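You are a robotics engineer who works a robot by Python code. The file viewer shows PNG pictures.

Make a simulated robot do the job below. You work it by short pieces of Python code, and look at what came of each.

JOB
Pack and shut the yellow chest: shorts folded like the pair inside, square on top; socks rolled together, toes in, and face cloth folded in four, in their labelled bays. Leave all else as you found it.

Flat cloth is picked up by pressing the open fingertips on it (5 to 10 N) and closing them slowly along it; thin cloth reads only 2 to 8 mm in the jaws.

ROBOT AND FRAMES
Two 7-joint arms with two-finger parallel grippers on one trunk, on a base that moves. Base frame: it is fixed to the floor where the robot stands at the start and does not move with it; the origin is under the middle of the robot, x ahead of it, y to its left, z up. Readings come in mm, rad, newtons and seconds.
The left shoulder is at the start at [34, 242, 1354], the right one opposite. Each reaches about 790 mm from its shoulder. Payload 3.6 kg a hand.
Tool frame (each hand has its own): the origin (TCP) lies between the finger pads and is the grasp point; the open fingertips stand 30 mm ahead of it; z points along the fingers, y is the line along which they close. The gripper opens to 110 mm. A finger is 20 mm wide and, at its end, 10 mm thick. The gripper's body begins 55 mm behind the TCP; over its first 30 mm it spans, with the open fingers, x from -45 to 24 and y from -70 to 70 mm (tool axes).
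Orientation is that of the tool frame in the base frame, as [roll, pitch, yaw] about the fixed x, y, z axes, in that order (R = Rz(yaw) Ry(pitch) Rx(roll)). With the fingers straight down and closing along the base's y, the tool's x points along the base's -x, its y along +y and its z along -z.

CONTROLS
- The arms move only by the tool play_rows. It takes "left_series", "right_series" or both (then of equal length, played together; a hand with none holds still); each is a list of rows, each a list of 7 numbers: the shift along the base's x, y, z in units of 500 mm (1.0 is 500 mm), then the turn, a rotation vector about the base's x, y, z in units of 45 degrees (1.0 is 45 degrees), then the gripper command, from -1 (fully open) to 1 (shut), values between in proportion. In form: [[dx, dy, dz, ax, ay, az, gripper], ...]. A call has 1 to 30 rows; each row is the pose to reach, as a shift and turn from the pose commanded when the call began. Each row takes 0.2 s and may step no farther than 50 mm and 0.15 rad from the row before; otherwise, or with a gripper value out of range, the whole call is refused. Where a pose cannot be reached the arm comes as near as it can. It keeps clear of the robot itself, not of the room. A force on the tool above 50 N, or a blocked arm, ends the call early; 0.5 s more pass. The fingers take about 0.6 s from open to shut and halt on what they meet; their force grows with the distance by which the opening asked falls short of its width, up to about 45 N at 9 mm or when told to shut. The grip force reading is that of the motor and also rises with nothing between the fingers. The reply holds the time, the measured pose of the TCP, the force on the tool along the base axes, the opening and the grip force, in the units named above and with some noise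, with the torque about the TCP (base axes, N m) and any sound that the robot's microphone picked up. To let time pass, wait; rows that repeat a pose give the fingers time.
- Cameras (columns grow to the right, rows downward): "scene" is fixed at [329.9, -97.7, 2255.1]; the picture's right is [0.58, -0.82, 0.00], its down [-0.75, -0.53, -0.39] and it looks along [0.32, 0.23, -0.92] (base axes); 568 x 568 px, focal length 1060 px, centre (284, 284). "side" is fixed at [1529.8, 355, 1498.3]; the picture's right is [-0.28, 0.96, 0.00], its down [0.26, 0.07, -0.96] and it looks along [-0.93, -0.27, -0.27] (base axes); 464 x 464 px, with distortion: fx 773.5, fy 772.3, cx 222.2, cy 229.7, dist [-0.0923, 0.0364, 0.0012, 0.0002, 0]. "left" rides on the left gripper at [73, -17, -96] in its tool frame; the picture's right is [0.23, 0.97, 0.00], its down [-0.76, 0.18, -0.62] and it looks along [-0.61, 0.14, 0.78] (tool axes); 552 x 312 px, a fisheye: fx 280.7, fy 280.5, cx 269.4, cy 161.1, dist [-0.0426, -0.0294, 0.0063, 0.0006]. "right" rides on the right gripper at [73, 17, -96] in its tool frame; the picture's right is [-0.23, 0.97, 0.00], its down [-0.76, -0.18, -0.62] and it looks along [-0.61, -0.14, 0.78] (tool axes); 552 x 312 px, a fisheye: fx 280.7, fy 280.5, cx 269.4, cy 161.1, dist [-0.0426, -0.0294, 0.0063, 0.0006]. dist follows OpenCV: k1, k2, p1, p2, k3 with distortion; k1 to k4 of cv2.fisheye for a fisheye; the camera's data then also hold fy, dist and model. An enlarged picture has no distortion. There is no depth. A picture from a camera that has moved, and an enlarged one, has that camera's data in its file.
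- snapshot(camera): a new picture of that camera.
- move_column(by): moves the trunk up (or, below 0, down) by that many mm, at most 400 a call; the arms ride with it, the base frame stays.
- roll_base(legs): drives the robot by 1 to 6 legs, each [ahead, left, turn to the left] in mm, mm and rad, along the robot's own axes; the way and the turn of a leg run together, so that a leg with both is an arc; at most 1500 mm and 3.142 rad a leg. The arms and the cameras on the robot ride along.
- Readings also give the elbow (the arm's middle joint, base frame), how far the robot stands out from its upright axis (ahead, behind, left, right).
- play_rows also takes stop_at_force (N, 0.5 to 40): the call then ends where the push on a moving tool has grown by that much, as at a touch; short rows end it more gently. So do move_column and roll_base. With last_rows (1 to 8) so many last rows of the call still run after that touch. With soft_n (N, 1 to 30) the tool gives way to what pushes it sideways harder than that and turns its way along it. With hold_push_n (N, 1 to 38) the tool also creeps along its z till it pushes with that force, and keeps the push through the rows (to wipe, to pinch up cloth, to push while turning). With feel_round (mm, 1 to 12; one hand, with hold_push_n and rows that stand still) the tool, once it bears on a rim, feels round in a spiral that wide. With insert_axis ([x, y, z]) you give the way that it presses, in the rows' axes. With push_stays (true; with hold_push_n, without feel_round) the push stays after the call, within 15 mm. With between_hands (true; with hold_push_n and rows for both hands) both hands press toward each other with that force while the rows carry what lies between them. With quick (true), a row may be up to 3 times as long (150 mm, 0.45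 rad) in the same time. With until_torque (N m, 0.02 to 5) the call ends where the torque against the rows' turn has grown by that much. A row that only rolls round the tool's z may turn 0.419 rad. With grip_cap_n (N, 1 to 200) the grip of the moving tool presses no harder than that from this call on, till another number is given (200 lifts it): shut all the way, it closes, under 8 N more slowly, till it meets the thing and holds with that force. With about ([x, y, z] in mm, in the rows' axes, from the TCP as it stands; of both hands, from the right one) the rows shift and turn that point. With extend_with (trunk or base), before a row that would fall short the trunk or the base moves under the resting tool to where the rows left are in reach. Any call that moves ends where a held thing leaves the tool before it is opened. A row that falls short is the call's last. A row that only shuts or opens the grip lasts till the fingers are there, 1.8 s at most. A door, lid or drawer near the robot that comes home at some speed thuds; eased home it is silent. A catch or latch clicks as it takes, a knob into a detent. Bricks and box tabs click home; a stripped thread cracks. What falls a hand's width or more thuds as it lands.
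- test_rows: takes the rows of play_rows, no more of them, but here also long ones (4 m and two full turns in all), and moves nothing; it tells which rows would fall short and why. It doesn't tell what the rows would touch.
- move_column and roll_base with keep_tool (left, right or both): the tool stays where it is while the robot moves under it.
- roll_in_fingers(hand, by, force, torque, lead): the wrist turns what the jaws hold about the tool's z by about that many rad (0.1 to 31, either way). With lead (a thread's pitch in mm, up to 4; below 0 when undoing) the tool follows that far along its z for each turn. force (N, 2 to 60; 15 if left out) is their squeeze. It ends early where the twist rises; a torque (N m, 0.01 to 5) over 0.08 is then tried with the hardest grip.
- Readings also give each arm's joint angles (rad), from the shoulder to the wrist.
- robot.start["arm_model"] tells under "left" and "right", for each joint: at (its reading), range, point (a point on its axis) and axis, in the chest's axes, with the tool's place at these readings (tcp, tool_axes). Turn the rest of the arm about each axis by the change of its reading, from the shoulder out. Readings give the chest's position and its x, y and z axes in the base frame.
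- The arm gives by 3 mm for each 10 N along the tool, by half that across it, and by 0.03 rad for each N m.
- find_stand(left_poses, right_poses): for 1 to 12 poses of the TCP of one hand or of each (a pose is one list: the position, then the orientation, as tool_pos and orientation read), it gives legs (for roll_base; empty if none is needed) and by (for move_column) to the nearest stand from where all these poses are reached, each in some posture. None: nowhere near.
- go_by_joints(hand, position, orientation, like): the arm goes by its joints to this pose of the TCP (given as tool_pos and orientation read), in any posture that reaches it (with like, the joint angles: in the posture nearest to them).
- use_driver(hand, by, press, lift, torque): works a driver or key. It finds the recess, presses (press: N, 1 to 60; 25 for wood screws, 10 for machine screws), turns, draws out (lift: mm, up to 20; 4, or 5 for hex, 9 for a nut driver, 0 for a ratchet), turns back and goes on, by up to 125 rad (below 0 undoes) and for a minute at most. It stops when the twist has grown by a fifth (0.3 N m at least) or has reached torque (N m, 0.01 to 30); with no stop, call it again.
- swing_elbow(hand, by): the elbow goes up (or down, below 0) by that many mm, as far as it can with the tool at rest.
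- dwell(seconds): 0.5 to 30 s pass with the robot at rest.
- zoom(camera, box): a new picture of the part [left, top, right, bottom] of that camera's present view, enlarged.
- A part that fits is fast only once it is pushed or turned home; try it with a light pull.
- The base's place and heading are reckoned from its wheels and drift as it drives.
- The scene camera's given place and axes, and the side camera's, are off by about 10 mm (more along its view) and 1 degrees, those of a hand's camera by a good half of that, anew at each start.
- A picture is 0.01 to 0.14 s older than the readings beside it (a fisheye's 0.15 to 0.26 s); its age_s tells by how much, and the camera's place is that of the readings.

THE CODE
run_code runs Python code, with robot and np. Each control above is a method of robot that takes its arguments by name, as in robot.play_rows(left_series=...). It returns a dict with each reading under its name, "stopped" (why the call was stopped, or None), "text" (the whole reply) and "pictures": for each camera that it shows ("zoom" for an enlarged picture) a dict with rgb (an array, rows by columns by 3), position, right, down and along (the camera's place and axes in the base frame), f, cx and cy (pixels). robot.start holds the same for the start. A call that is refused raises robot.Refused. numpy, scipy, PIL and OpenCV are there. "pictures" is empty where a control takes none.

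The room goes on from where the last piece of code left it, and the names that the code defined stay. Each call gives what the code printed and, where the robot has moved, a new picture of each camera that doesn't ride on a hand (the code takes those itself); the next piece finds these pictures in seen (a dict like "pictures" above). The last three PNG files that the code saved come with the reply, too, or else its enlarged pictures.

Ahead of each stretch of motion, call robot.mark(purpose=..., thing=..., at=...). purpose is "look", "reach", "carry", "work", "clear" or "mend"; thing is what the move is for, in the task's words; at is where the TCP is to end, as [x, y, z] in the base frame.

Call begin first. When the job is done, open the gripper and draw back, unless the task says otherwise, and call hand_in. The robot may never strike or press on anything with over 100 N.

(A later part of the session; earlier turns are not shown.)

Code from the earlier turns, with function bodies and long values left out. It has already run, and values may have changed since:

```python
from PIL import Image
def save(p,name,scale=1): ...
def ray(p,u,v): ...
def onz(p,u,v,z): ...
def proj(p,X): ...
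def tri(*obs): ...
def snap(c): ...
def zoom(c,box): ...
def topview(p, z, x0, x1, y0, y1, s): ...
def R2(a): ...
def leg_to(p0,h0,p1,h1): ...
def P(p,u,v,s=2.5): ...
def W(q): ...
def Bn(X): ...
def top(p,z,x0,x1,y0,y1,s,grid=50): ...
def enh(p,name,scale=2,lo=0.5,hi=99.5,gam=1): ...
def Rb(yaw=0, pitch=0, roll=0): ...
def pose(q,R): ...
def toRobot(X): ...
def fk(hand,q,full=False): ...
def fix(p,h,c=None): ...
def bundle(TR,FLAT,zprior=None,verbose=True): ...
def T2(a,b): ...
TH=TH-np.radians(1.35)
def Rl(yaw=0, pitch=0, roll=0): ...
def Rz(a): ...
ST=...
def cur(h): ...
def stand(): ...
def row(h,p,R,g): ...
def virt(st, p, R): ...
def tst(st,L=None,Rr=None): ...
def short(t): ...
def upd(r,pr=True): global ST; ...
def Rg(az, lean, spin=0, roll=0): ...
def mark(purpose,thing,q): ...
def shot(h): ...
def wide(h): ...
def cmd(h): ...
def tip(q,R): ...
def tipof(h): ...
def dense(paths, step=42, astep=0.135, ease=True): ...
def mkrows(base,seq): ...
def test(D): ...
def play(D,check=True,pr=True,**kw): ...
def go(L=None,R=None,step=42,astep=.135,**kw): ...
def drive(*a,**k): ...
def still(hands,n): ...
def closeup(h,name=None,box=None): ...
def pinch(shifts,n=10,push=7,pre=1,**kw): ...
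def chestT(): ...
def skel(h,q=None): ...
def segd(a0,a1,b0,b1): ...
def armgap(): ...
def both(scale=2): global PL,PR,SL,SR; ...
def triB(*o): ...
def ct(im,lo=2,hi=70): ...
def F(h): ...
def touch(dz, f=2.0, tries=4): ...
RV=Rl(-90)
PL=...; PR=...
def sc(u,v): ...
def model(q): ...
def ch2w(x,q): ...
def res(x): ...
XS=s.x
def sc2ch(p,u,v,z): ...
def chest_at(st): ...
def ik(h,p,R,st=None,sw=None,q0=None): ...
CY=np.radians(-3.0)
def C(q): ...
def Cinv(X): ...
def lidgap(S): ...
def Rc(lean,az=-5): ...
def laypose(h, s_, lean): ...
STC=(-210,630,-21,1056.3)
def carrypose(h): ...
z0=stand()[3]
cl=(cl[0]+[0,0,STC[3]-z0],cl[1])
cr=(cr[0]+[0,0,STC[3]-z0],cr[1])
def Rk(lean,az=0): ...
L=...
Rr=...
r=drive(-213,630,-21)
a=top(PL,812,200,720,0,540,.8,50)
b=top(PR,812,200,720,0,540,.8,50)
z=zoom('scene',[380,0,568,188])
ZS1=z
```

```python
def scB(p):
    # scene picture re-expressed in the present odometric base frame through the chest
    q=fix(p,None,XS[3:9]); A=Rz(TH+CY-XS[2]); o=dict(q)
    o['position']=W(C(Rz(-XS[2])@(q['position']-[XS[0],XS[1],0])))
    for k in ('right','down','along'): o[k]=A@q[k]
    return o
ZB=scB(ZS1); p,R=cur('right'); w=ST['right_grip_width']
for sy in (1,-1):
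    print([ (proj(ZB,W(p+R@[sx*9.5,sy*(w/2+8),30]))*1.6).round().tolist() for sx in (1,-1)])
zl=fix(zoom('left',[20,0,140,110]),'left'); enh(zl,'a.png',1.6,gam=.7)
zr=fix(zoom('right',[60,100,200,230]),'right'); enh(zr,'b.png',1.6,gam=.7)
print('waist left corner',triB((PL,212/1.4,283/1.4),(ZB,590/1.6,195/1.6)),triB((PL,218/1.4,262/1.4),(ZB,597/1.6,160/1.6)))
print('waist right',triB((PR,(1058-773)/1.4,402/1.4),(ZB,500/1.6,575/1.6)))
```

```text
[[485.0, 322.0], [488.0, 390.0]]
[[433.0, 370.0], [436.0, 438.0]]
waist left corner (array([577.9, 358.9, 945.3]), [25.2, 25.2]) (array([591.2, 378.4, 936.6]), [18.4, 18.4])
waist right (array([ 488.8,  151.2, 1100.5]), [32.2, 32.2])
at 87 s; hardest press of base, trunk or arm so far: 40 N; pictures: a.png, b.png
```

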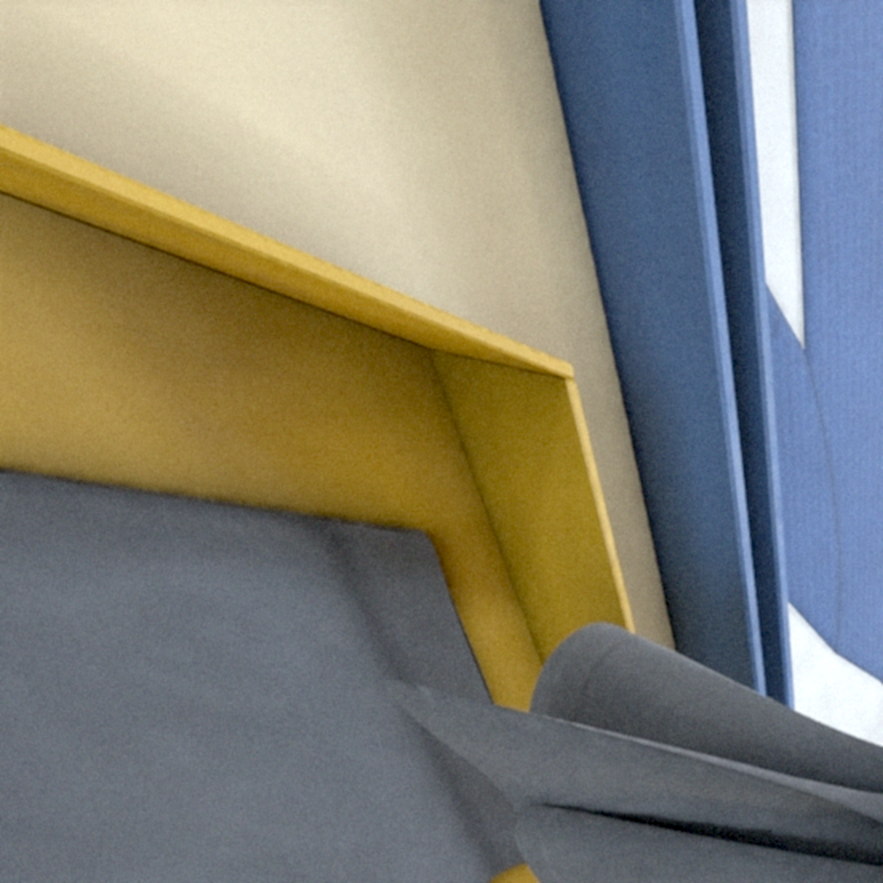

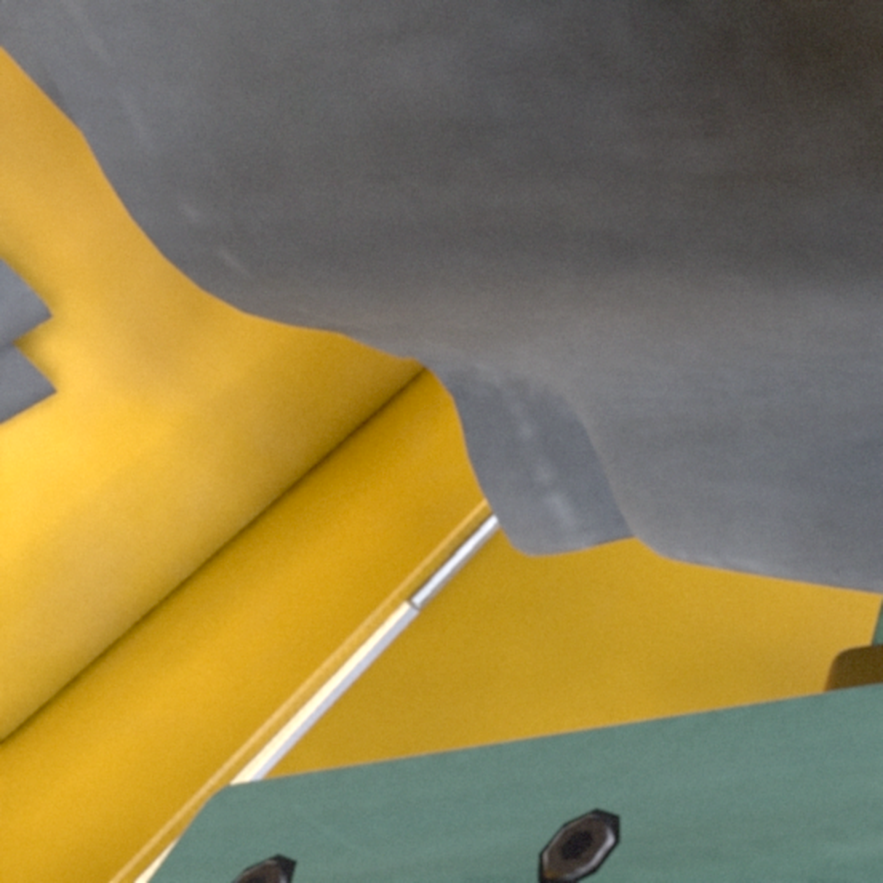

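```python
print([Bn(onz(ZB,u/1.6,v/1.6,940)).round() for u,v in [(597,160),(527,275)]],Bn(onz(PL,218/1.4,262/1.4,940)).round(),Bn(onz(PL,212/1.4,283/1.4,940)).round())
MY=np.radians(-4.4)
def pair(xl,yl,z,lean,sep=203.5):
    R=Rg(np.degrees(MY),lean,-90); l=np.array([xl,yl,z+2.7]); r_=np.array([xl,yl,z-2.7])+Rz(MY)@[0,-sep,0]
    return (tip(l,R),R,0),(tip(r_,R),R,0)
a,b=pair(562,370,1082,70)
mark('carry','shorts',b[0])
r=go([a],[b],step=18)
if r:
    robot.dwell(seconds=1.0)
    print(tipof('left'),tipof('right'),armgap(),lidgap(skel('right')))
    PL=wide('left'); PR=wide('right')
    Image.fromarray(np.hstack([PL['rgb'],PR['rgb']]).astype('uint8')).resize((1546,773),Image.LANCZOS).save('w.png')
    z=zoom('scene',[380,0,568,188]); enh(z,'b.png',1.6,gam=.8); ZB=scB(z)
    zl=fix(zoom('left',[0,0,140,130]),'left'); enh(zl,'a.png',1.6,gam=.7)
```

```text
[array([608., 387., 940.]), array([582., 348., 940.])] [569. 376. 940.] [553. 355. 940.]
t=89.3 stand [-213.9, 628.3, -21.2, 1055.2]
  left [534.1, 372.1, 1094.8] z [0.936, -0.075, -0.344] x [0.08, 1.0, -0.0] F [1.4, -2.9, -0.6] T [0.18, 0.16, 0.15] w 8.6 gf 32.7 q [2.24, -0.1, -1.93, 0.84, -2.63, 1.38, 2.62] elb [236.0, 650.0, 1153.0]
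  right [518.1, 169.5, 1089.2] z [0.937, -0.071, -0.342] x [0.08, 1.0, 0.0] F [0.1, 0.9, -1.5] T [-0.01, 0.04, 0.09] w 6.8 gf 32.5 q [1.97, 0.38, -1.38, 0.9, -2.2, 0.74, -1.37] elb [58.0, 168.0, 1088.0]
  >> left joints allow a turn about the tool's z of: [5.76, -0.349] | right joints allow a turn about the tool's z of: [4.712, -1.745] | hardest press of base, trunk or arm so far: 40 N | stops so far: 1
[ 562.16562225  369.84889013 1084.47919875] [ 546.21402078  167.39346413 1078.93553099] 203.5008731019 91
at 91 s; hardest press of base, trunk or arm so far: 40 N; pictures: scene, side, w.png, b.png, a.png
```

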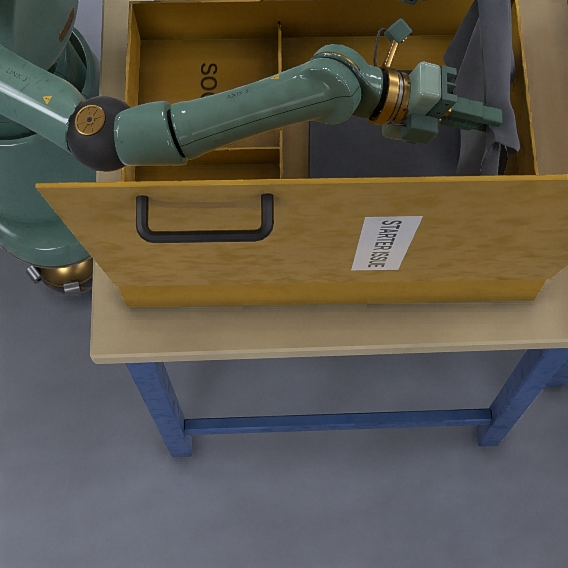

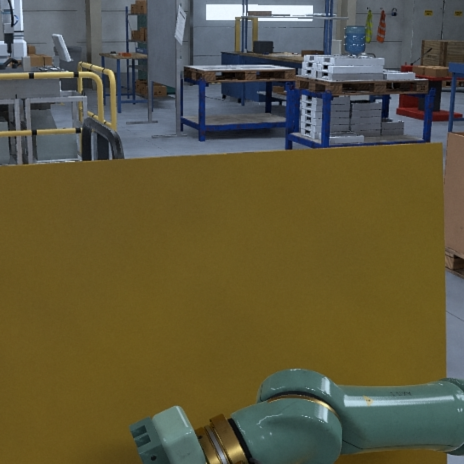

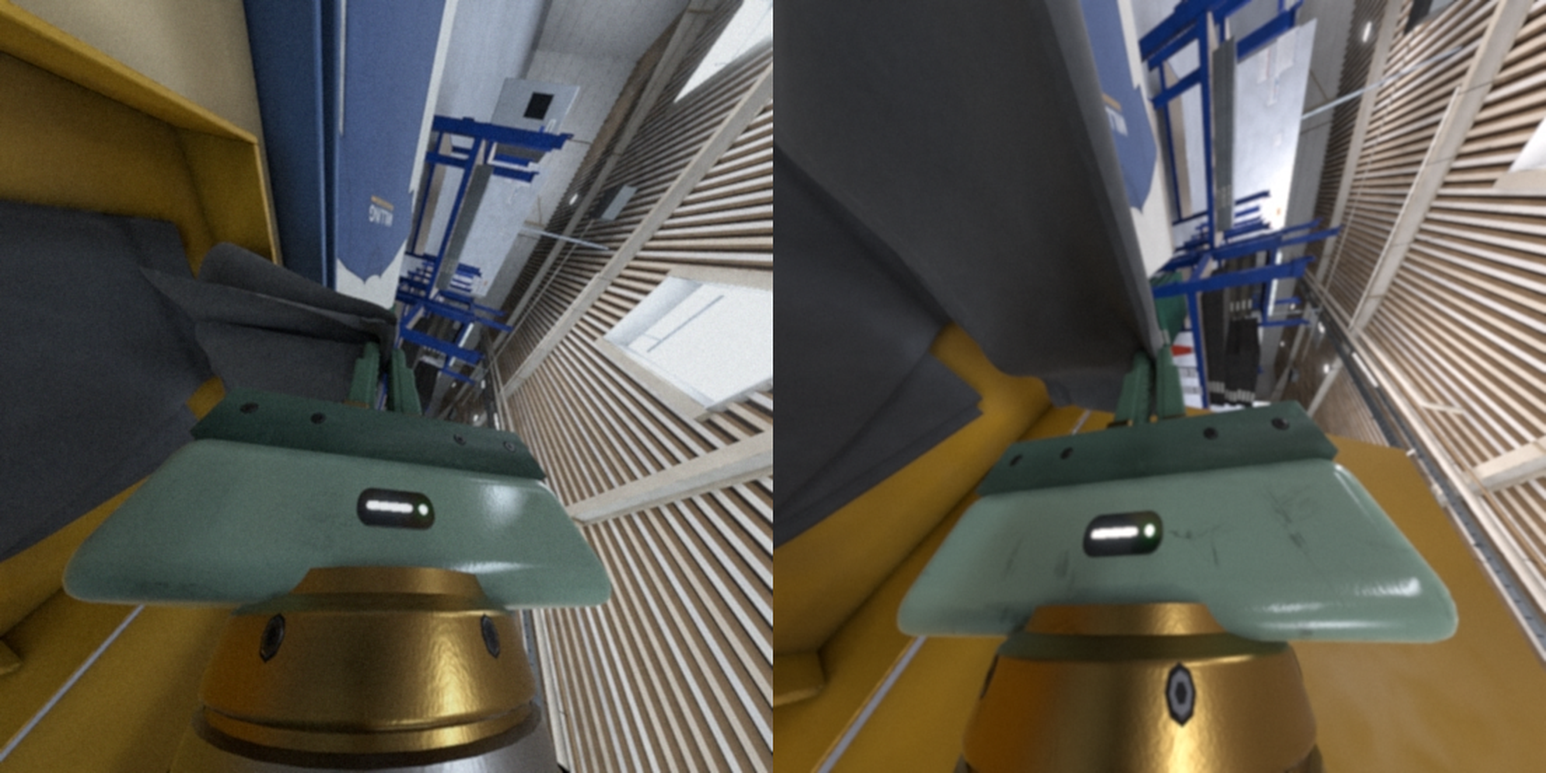

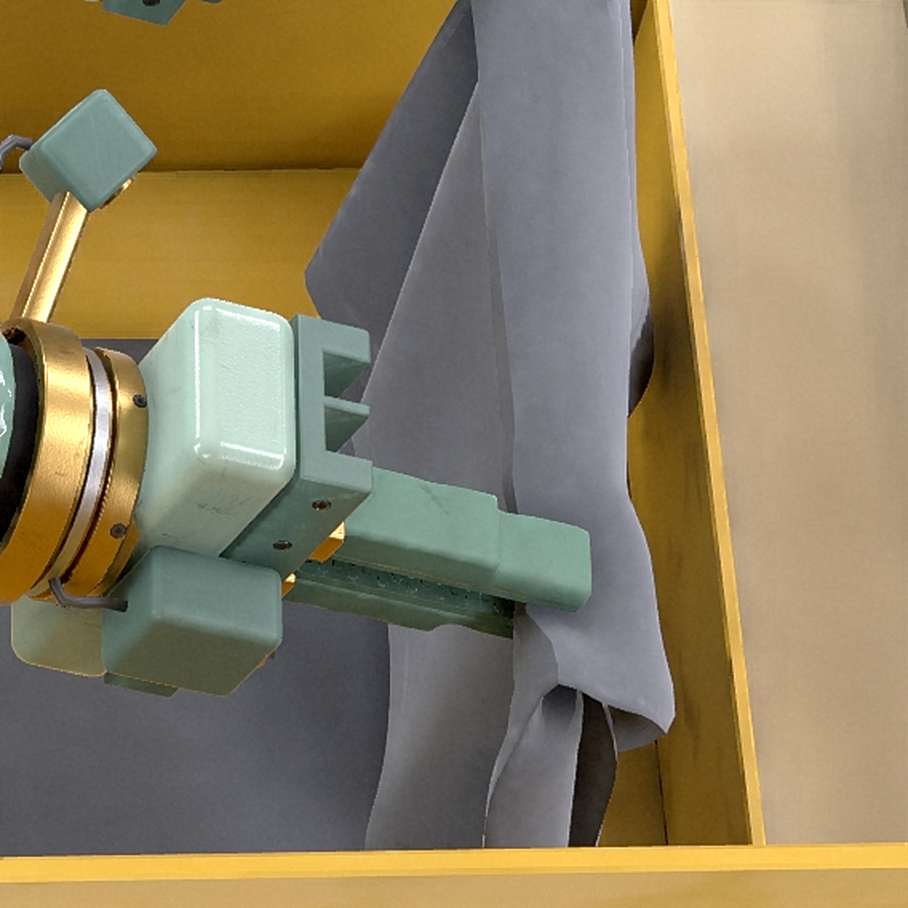

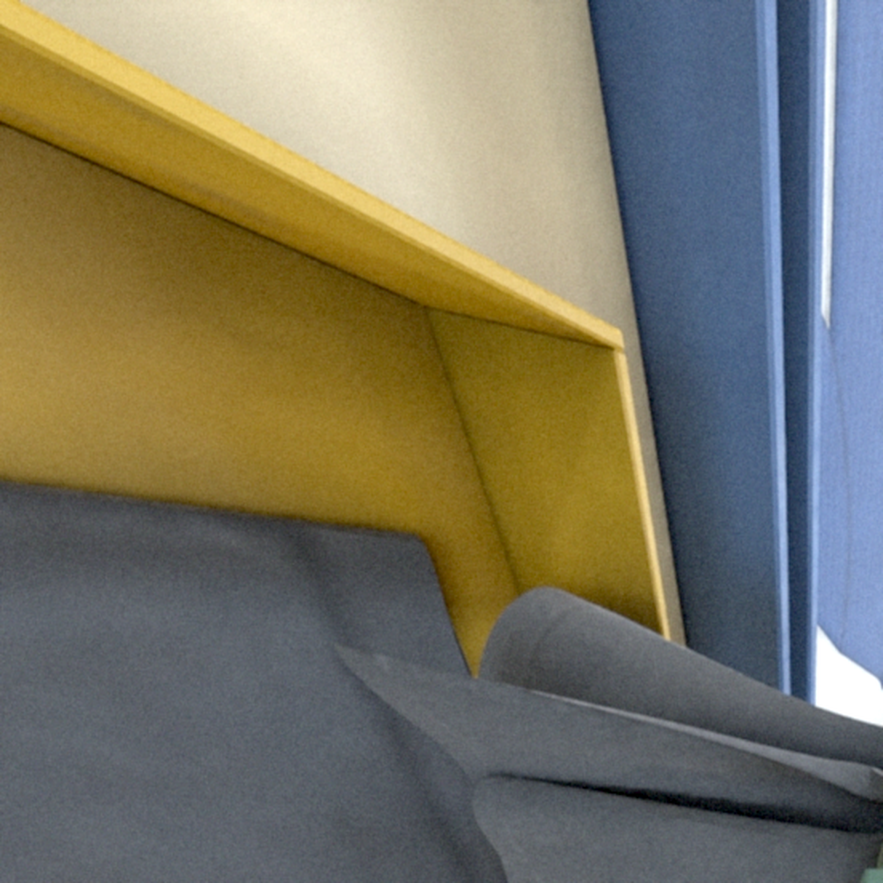

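```python
print(Bn(onz(ZB,652/1.6,330/1.6,836)).round(),Bn(onz(zl,545/1.6,588/1.6,850)).round(),Bn(onz(zl,480/1.6,660/1.6,836)).round(),triB((ZB,305/1.6,272/1.6),(zl,337/1.6,645/1.6)))
w=[pair(574,371,1060,72),pair(562,373,1040,66),pair(532,375,1010,55)]
mark('work','shorts, lay them folded on the model pair',w[-1][1][0])
r=go([a for a,b in w],[b for a,b in w],step=14,astep=.09)
def lookchest():
    global PL,PR,ZB
    print(tipof('left'),tipof('right'),armgap(),lidgap(skel('right')))
    PL=wide('left'); PR=wide('right')
    Image.fromarray(np.hstack([PL['rgb'],PR['rgb']]).astype('uint8')).resize((1546,773),Image.LANCZOS).save('w.png')
    z=zoom('scene',[290,0,550,200]); enh(z,'b.png',1.6,gam=.8); ZB=scB(z)
if r:
    lookchest(); zl=fix(zoom('left',[0,0,200,200]),'left'); enh(zl,'a.png',1.6,gam=.7)
```

```text
[646. 390. 836.] [628. 394. 850.] [596. 362. 836.] (array([527.8, 386.1, 889.7]), [1.4, 1.4])
t=93.3 stand [-213.9, 628.3, -21.2, 1055.2]
  left [507.2, 377.7, 1029.9] z [0.819, -0.066, -0.571] x [0.08, 1.0, -0.0] F [1.3, -1.9, -0.4] T [0.12, 0.11, 0.06] w 7.8 gf 28.5 q [2.19, -0.05, -1.87, 0.93, -2.49, 1.48, 2.55] elb [246.0, 661.0, 1141.0]
  right [492.0, 174.8, 1024.6] z [0.82, -0.061, -0.569] x [0.07, 1.0, -0.0] F [0.7, 0.8, -1.0] T [0.01, 0.03, 0.05] w 6.8 gf 32.3 q [1.97, 0.42, -1.47, 0.98, -2.13, 0.96, -1.46] elb [51.0, 159.0, 1084.0]
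  >> left joints allow a turn about the tool's z of: [5.76, -0.524] | right joints allow a turn about the tool's z of: [4.887, -1.571] | hardest press of base, trunk or arm so far: 40 N | stops so far: 1
[ 531.78251161  375.70117363 1012.78283765] [ 516.60987251  172.94761444 1007.53214655] 204.28002781408574 81
at 94 s; hardest press of base, trunk or arm so far: 40 N; pictures: scene, side, w.png, b.png, a.png
```

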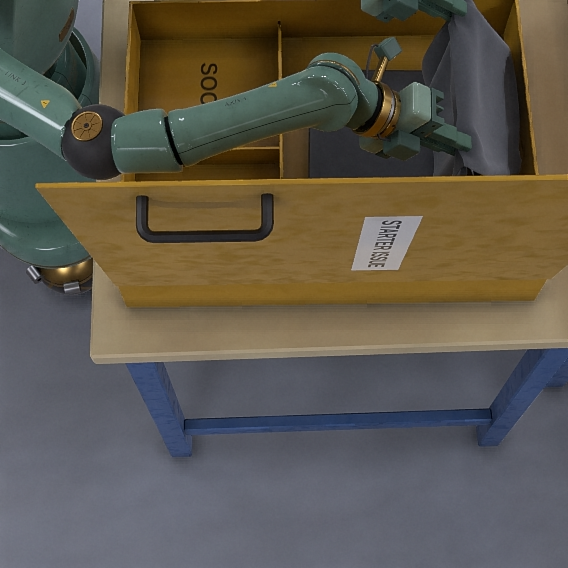

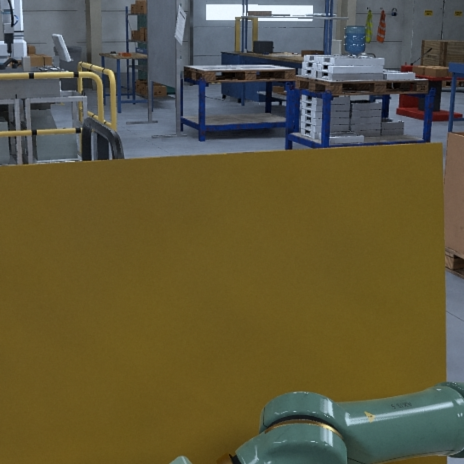

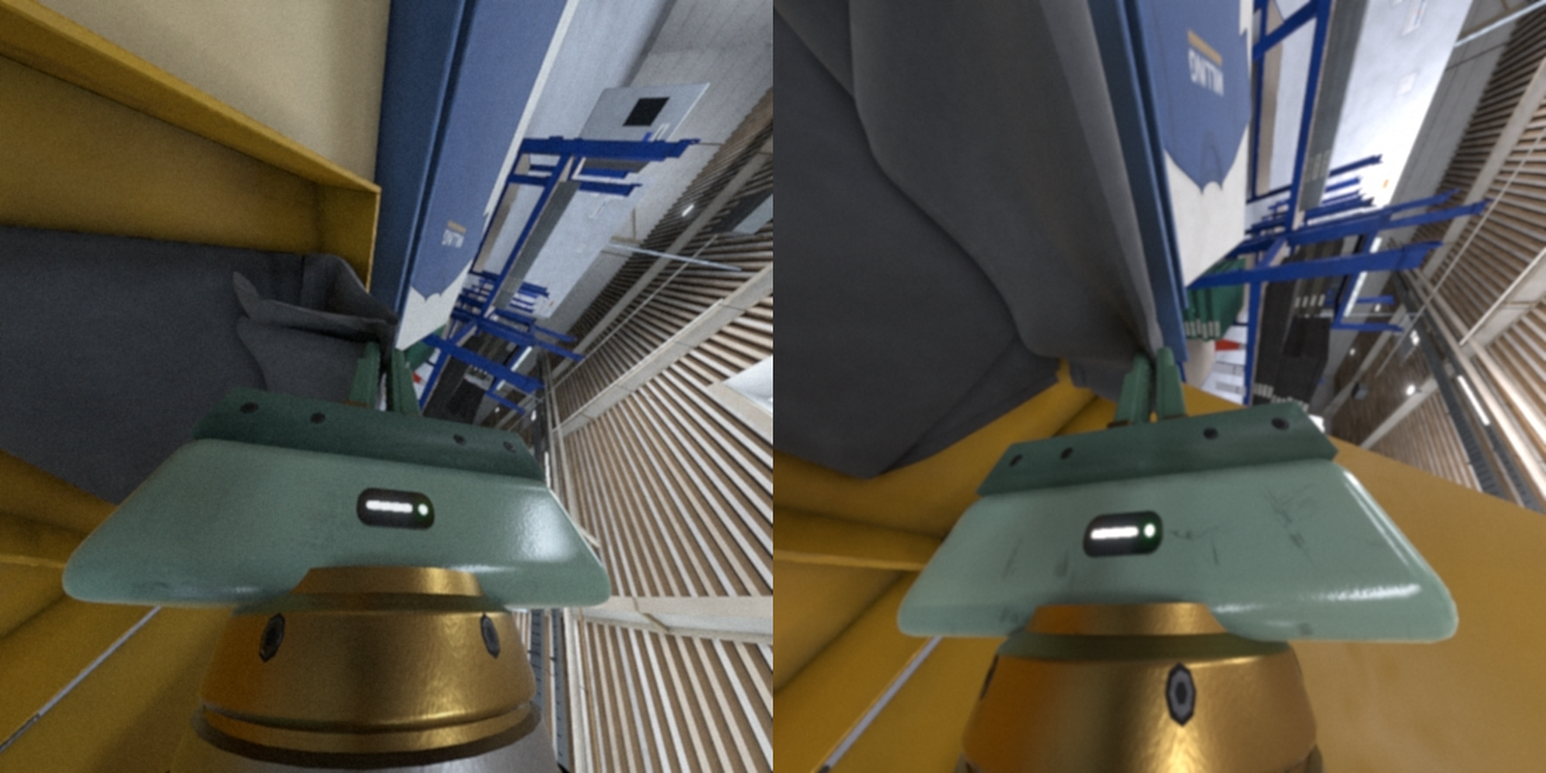

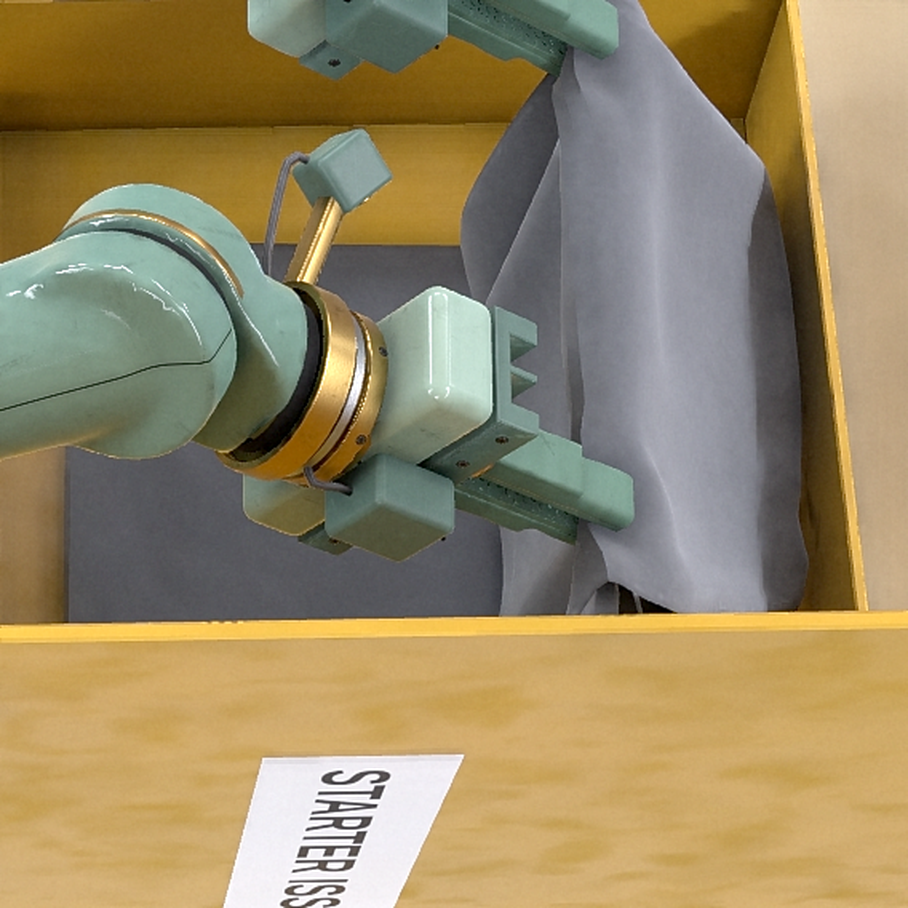

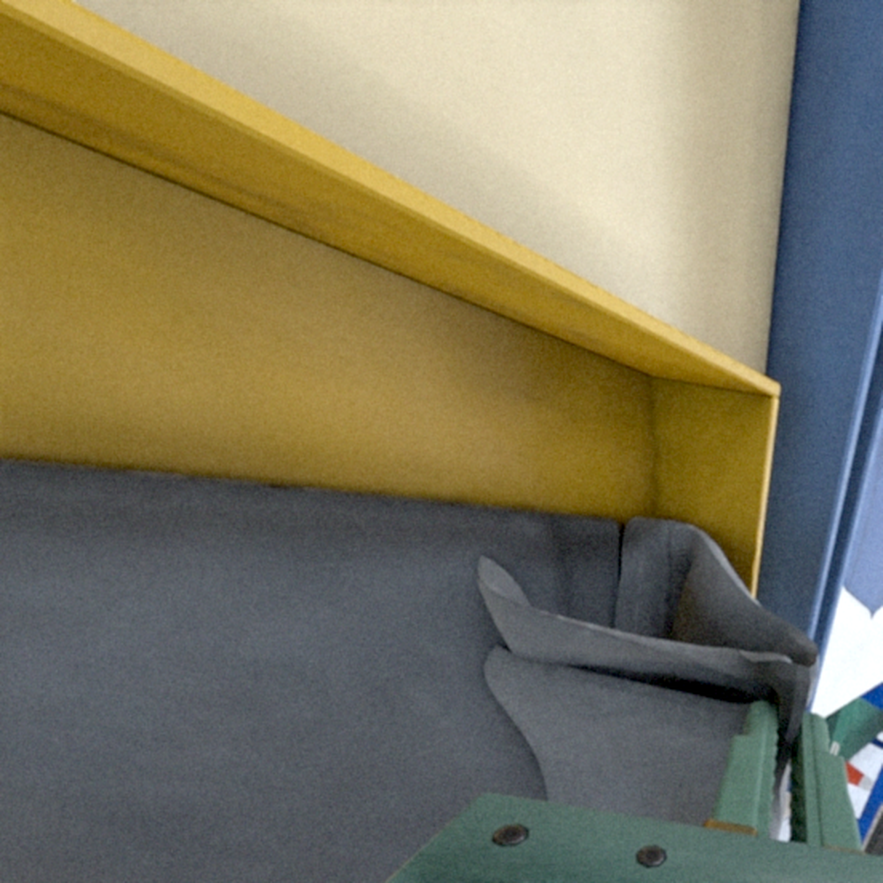

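```python
def arc(cx,cz,Rad,xs): return [(x,cz+np.sqrt(Rad**2-(cx-x)**2)) for x in xs]
def yl(x): return 372+(560-x)*0.077
w=[pair(552,yl(552),1052,64),pair(578,yl(578),1081,72)]
mark('mend','shorts, free the curled waistband',w[-1][1][0])
r=go([a for a,b in w],[b for a,b in w],step=16,astep=.09)
if r:
    lookchest(); zl=fix(zoom('left',[0,0,140,130]),'left'); enh(zl,'a.png',1.6,gam=.7)
```

```text
t=96.6 stand [-213.9, 628.3, -21.2, 1055.2]
  left [548.8, 373.4, 1094.1] z [0.948, -0.074, -0.309] x [0.08, 1.0, 0.0] F [1.6, -2.8, -0.8] T [0.16, 0.15, 0.13] w 7.8 gf 27.5 q [2.2, -0.11, -1.92, 0.78, -2.67, 1.34, 2.63] elb [237.0, 647.0, 1143.0]
  right [533.0, 169.9, 1088.0] z [0.948, -0.072, -0.309] x [0.07, 1.0, -0.0] F [0.5, 0.9, -1.4] T [0.03, 0.08, 0.08] w 6.5 gf 31.4 q [1.96, 0.32, -1.36, 0.8, -2.17, 0.67, -1.42] elb [69.0, 183.0, 1084.0]
  >> left joints allow a turn about the tool's z of: [5.76, -0.349] | right joints allow a turn about the tool's z of: [4.887, -1.745] | hardest press of base, trunk or arm so far: 40 N | stops so far: 1
[ 577.21588636  371.20824418 1084.82824169] [ 561.4505359   167.78007496 1078.72829732] 203.56475195127803 106
at 99 s; hardest press of base, trunk or arm so far: 40 N; pictures: scene, side, w.png, b.png, a.png
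```

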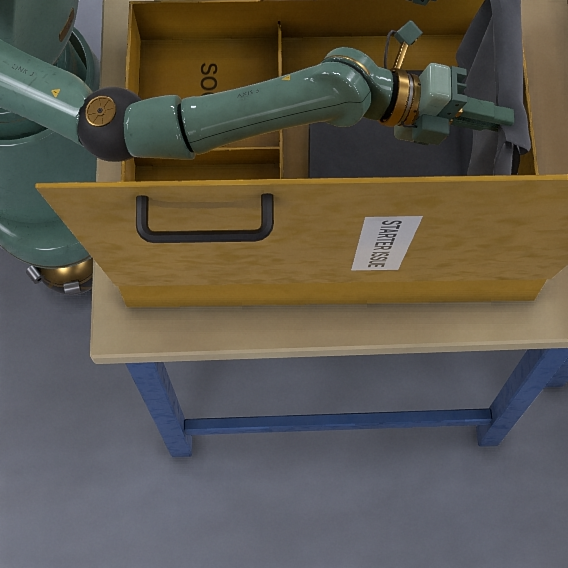

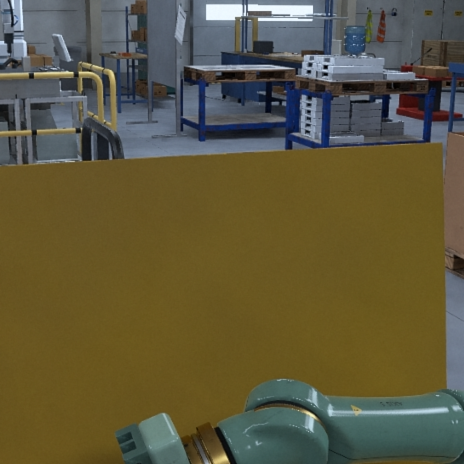

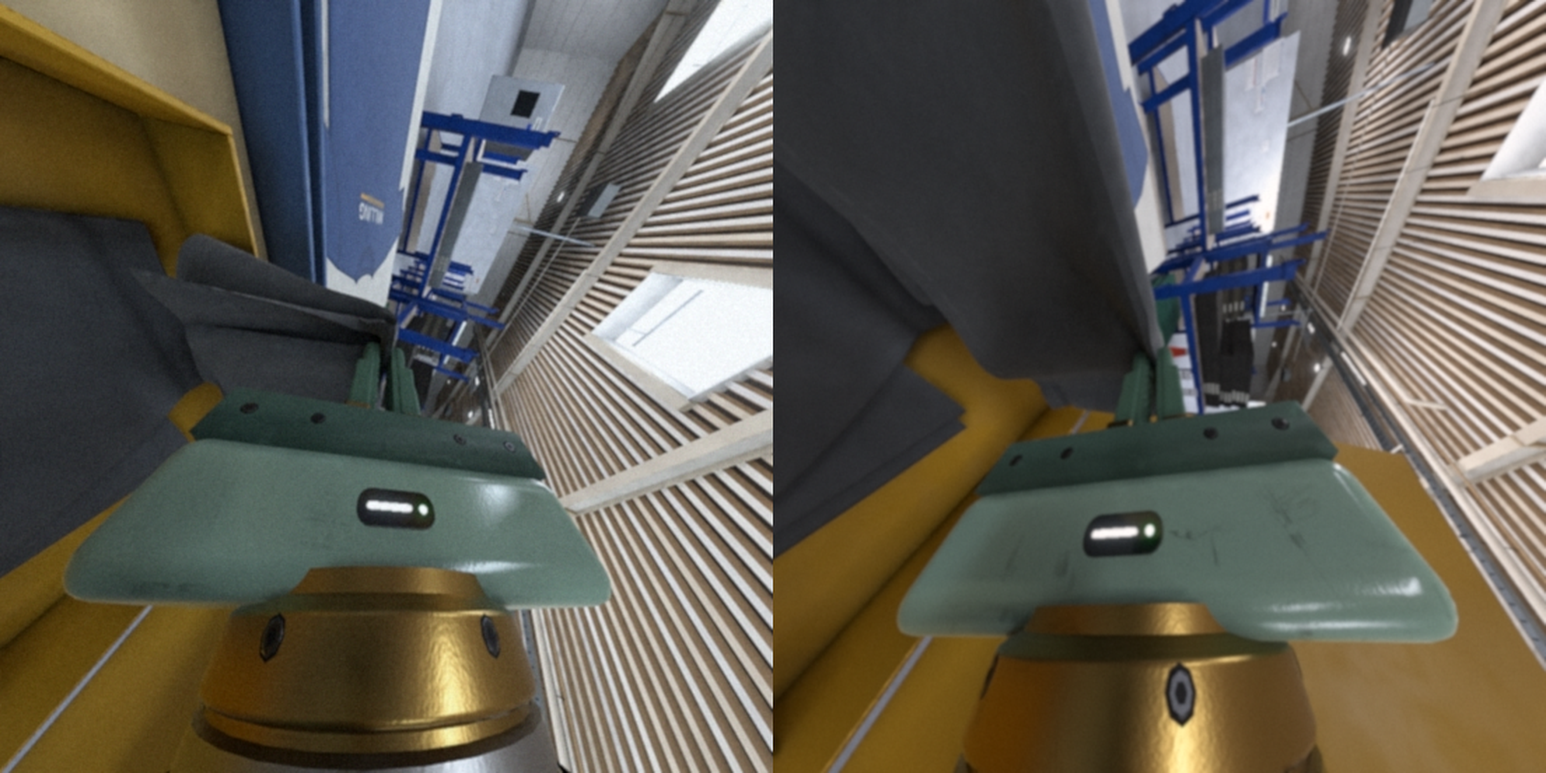

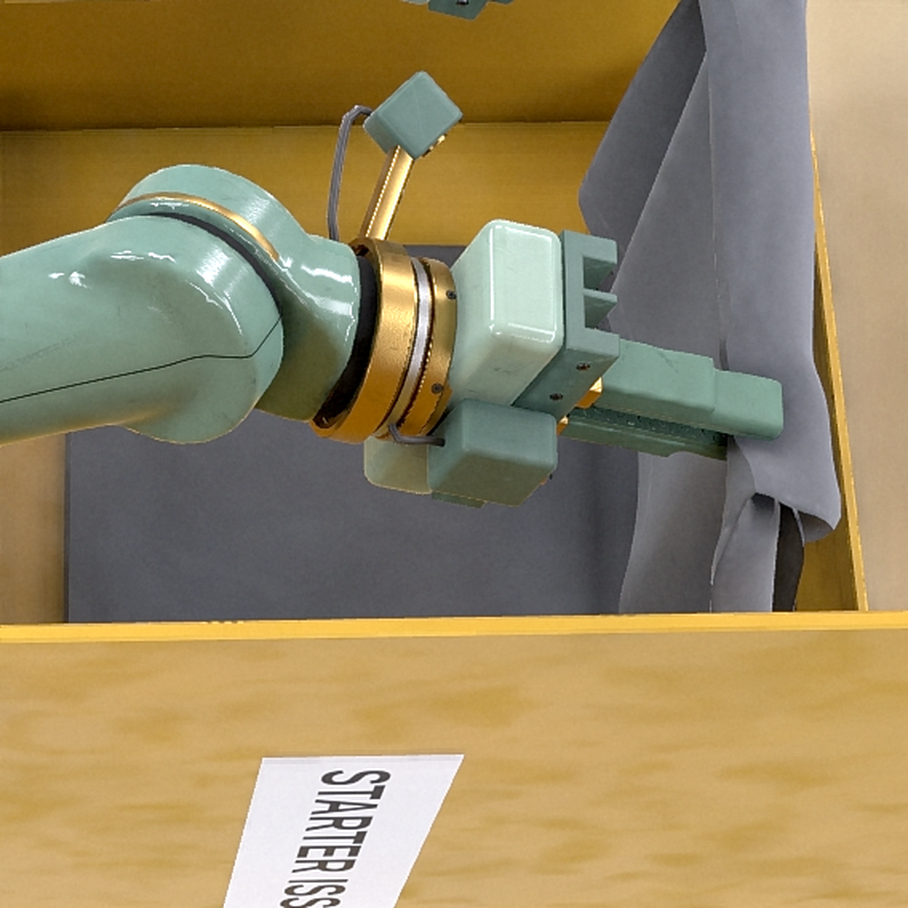

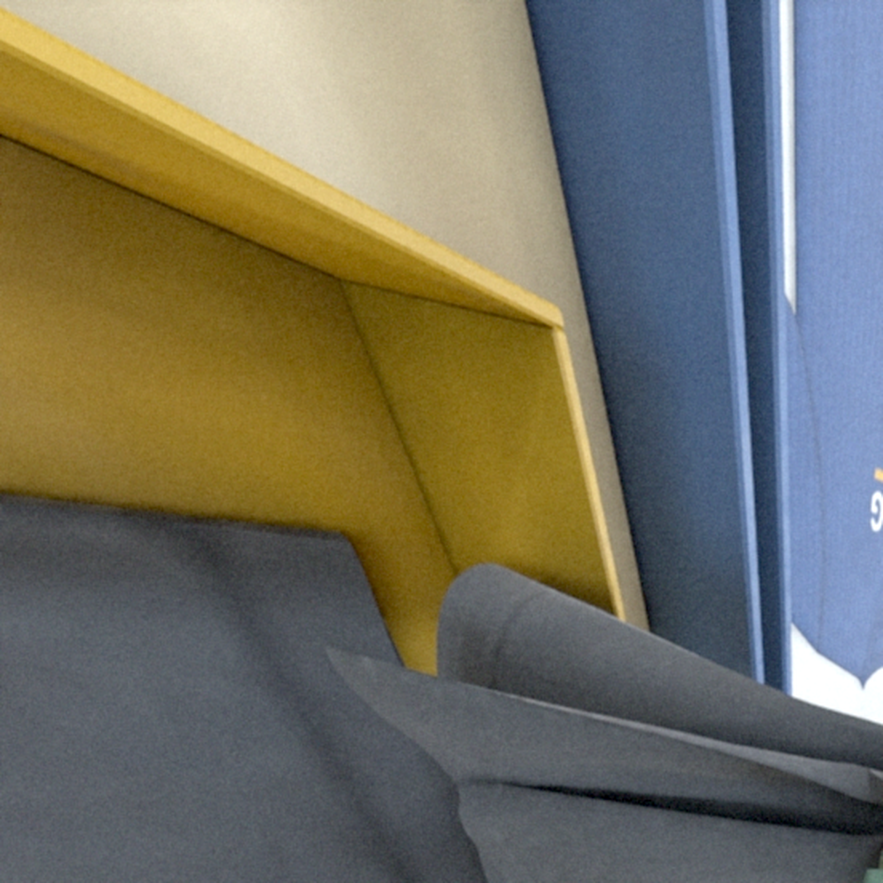

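```python
w=[pair(576,yl(576),1068,72),pair(555,yl(555),1059,66),pair(520,yl(520),1047,56),pair(486,yl(486),1031,48)]
mark('work','shorts, lay them folded on the model pair',w[-1][1][0])
r=go([a for a,b in w],[b for a,b in w],step=13,astep=.09)
if r:
    lookchest(); zl=fix(zoom('left',[60,0,280,200]),'left'); enh(zl,'a.png',1.6,gam=.7)
```

```text
t=101.0 stand [-213.9, 628.3, -21.2, 1055.1]
  left [462.9, 380.2, 1054.8] z [0.742, -0.056, -0.668] x [0.07, 1.0, -0.0] F [1.1, -1.8, -0.1] T [0.12, 0.17, 0.05] w 7.6 gf 27.5 q [2.28, -0.04, -1.82, 1.02, -2.4, 1.64, 2.47] elb [240.0, 669.0, 1168.0]
  right [448.1, 177.4, 1049.3] z [0.742, -0.057, -0.668] x [0.07, 1.0, -0.0] F [0.7, 0.6, -1.3] T [0.04, 0.02, 0.05] w 6.5 gf 31.8 q [2.08, 0.51, -1.52, 1.13, -2.1, 1.18, -1.48] elb [28.0, 140.0, 1112.0]
  >> left joints allow a turn about the tool's z of: [5.585, -0.698] | right joints allow a turn about the tool's z of: [4.887, -1.571] | hardest press of base, trunk or arm so far: 40 N | stops so far: 1
[ 485.21124699  378.54031842 1034.76717732] [ 470.41169273  175.7032094  1029.26705712] 203.43621622165963 65
at 102 s; hardest press of base, trunk or arm so far: 40 N; pictures: scene, side, w.png, b.png, a.png
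```

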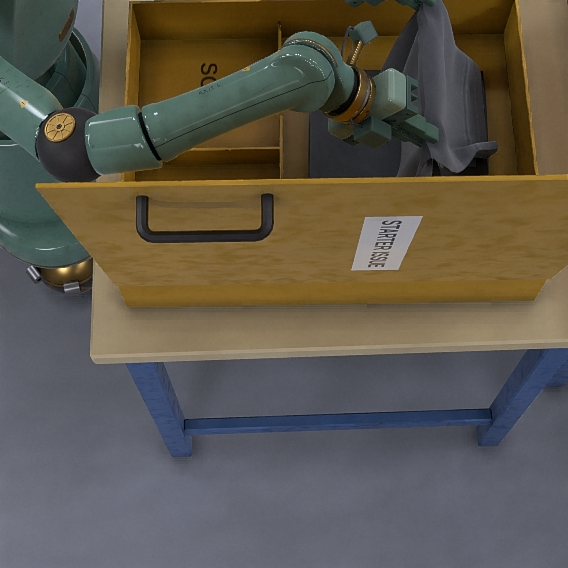

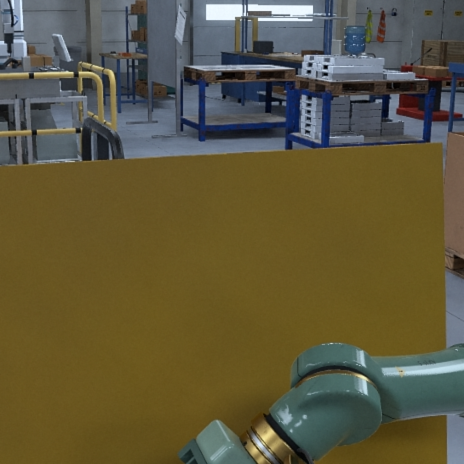

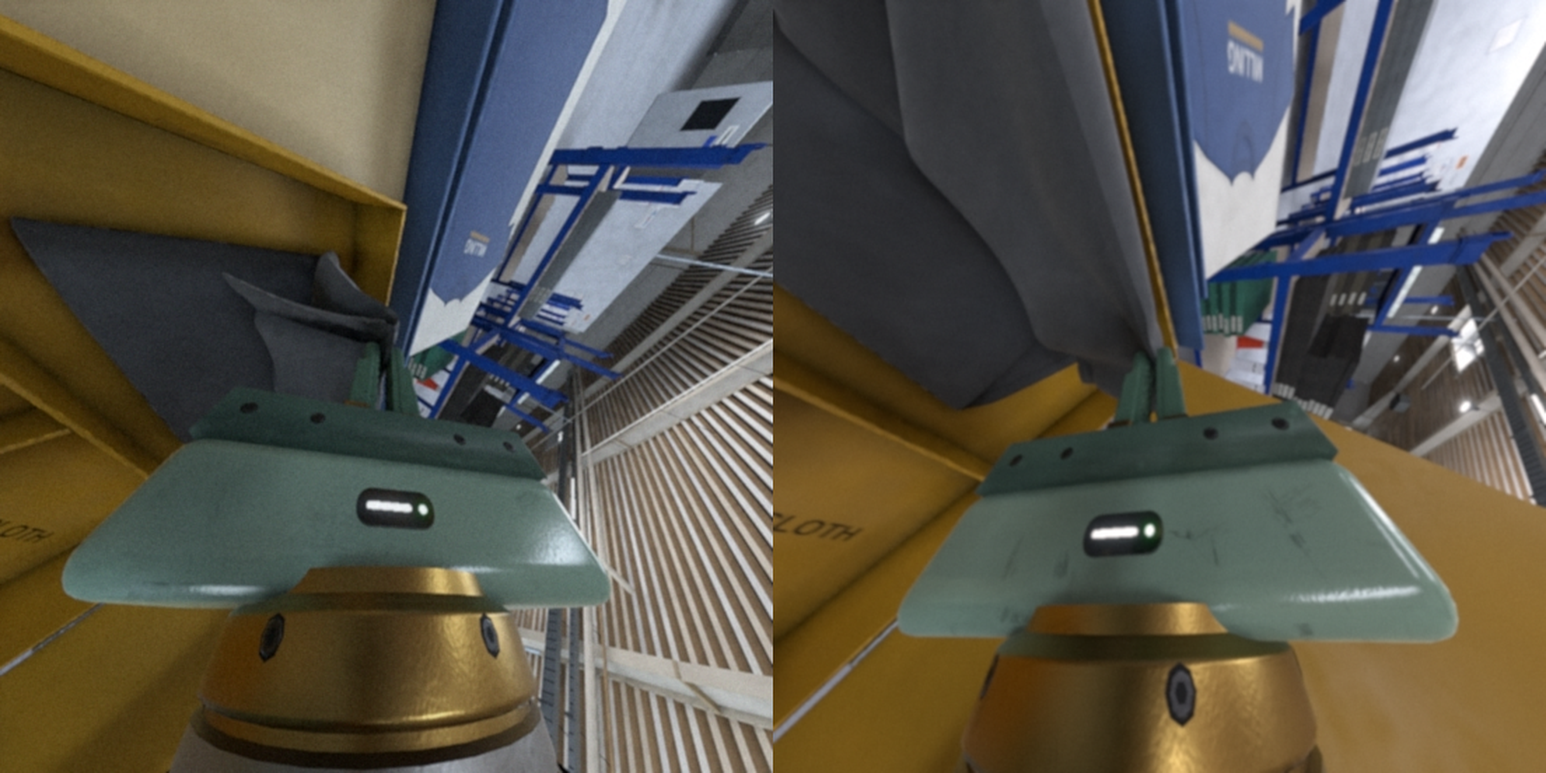

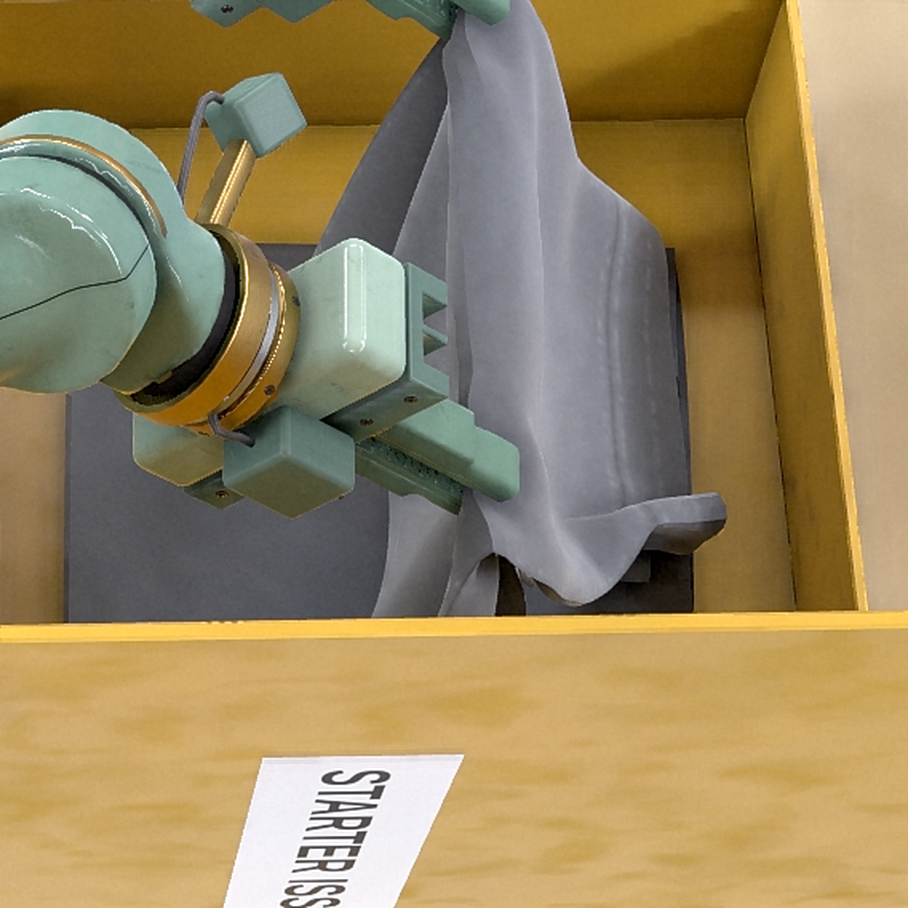

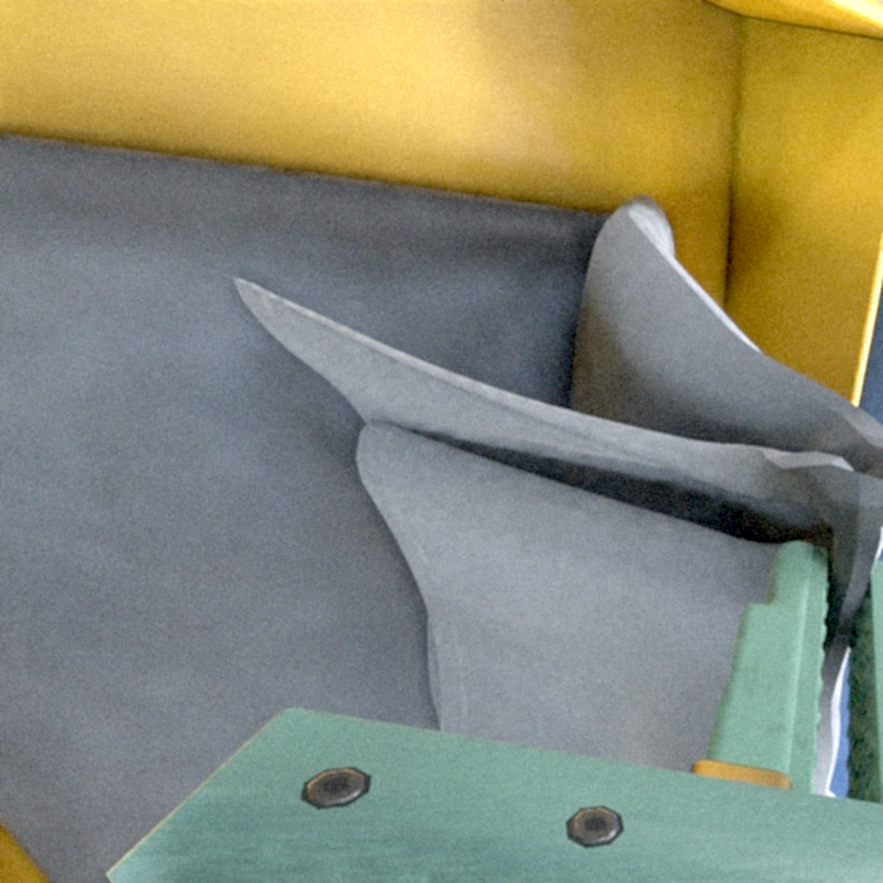

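```python
pts=[(520,1022,50),(534,1010,50),(505,1006,44),(470,1000,38),(508,989,40),(480,968,34),(432,922,24)]
w=[pair(x,yl(x),z,a) for x,z,a in pts]
mark('work','shorts, lay them folded on the model pair',w[-1][1][0])
r=go([a for a,b in w],[b for a,b in w],step=15,astep=.09)
if r:
    lookchest(); zl=fix(zoom('left',[120,0,380,220]),'left'); enh(zl,'a.png',1.6,gam=.7)
```

```text
t=106.3 stand [-213.9, 628.3, -21.2, 1055.2]
  left [419.5, 383.4, 953.8] z [0.405, -0.031, -0.914] x [0.08, 1.0, 0.0] F [0.6, -1.2, 0.1] T [0.01, 0.1, 0.0] w 7.3 gf 27.0 q [2.12, -0.02, -1.75, 1.0, -2.2, 1.74, 2.35] elb [255.0, 666.0, 1122.0]
  right [403.7, 180.1, 947.9] z [0.411, -0.032, -0.911] x [0.08, 1.0, -0.0] F [0.4, 0.6, -0.7] T [0.01, -0.01, 0.02] w 6.2 gf 29.6 q [2.04, 0.47, -1.66, 1.07, -1.99, 1.47, -1.66] elb [38.0, 148.0, 1098.0]
  >> left joints allow a turn about the tool's z of: [5.411, -0.698] | right joints allow a turn about the tool's z of: [4.887, -1.222] | hardest press of base, trunk or arm so far: 40 N | stops so far: 1
[431.65299746 382.48133887 926.39014312] [416.02397161 179.10972343 920.56380156] 203.8409247995317 71
at 106 s; hardest press of base, trunk or arm so far: 40 N; pictures: scene, side, w.png, b.png, a.png
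```

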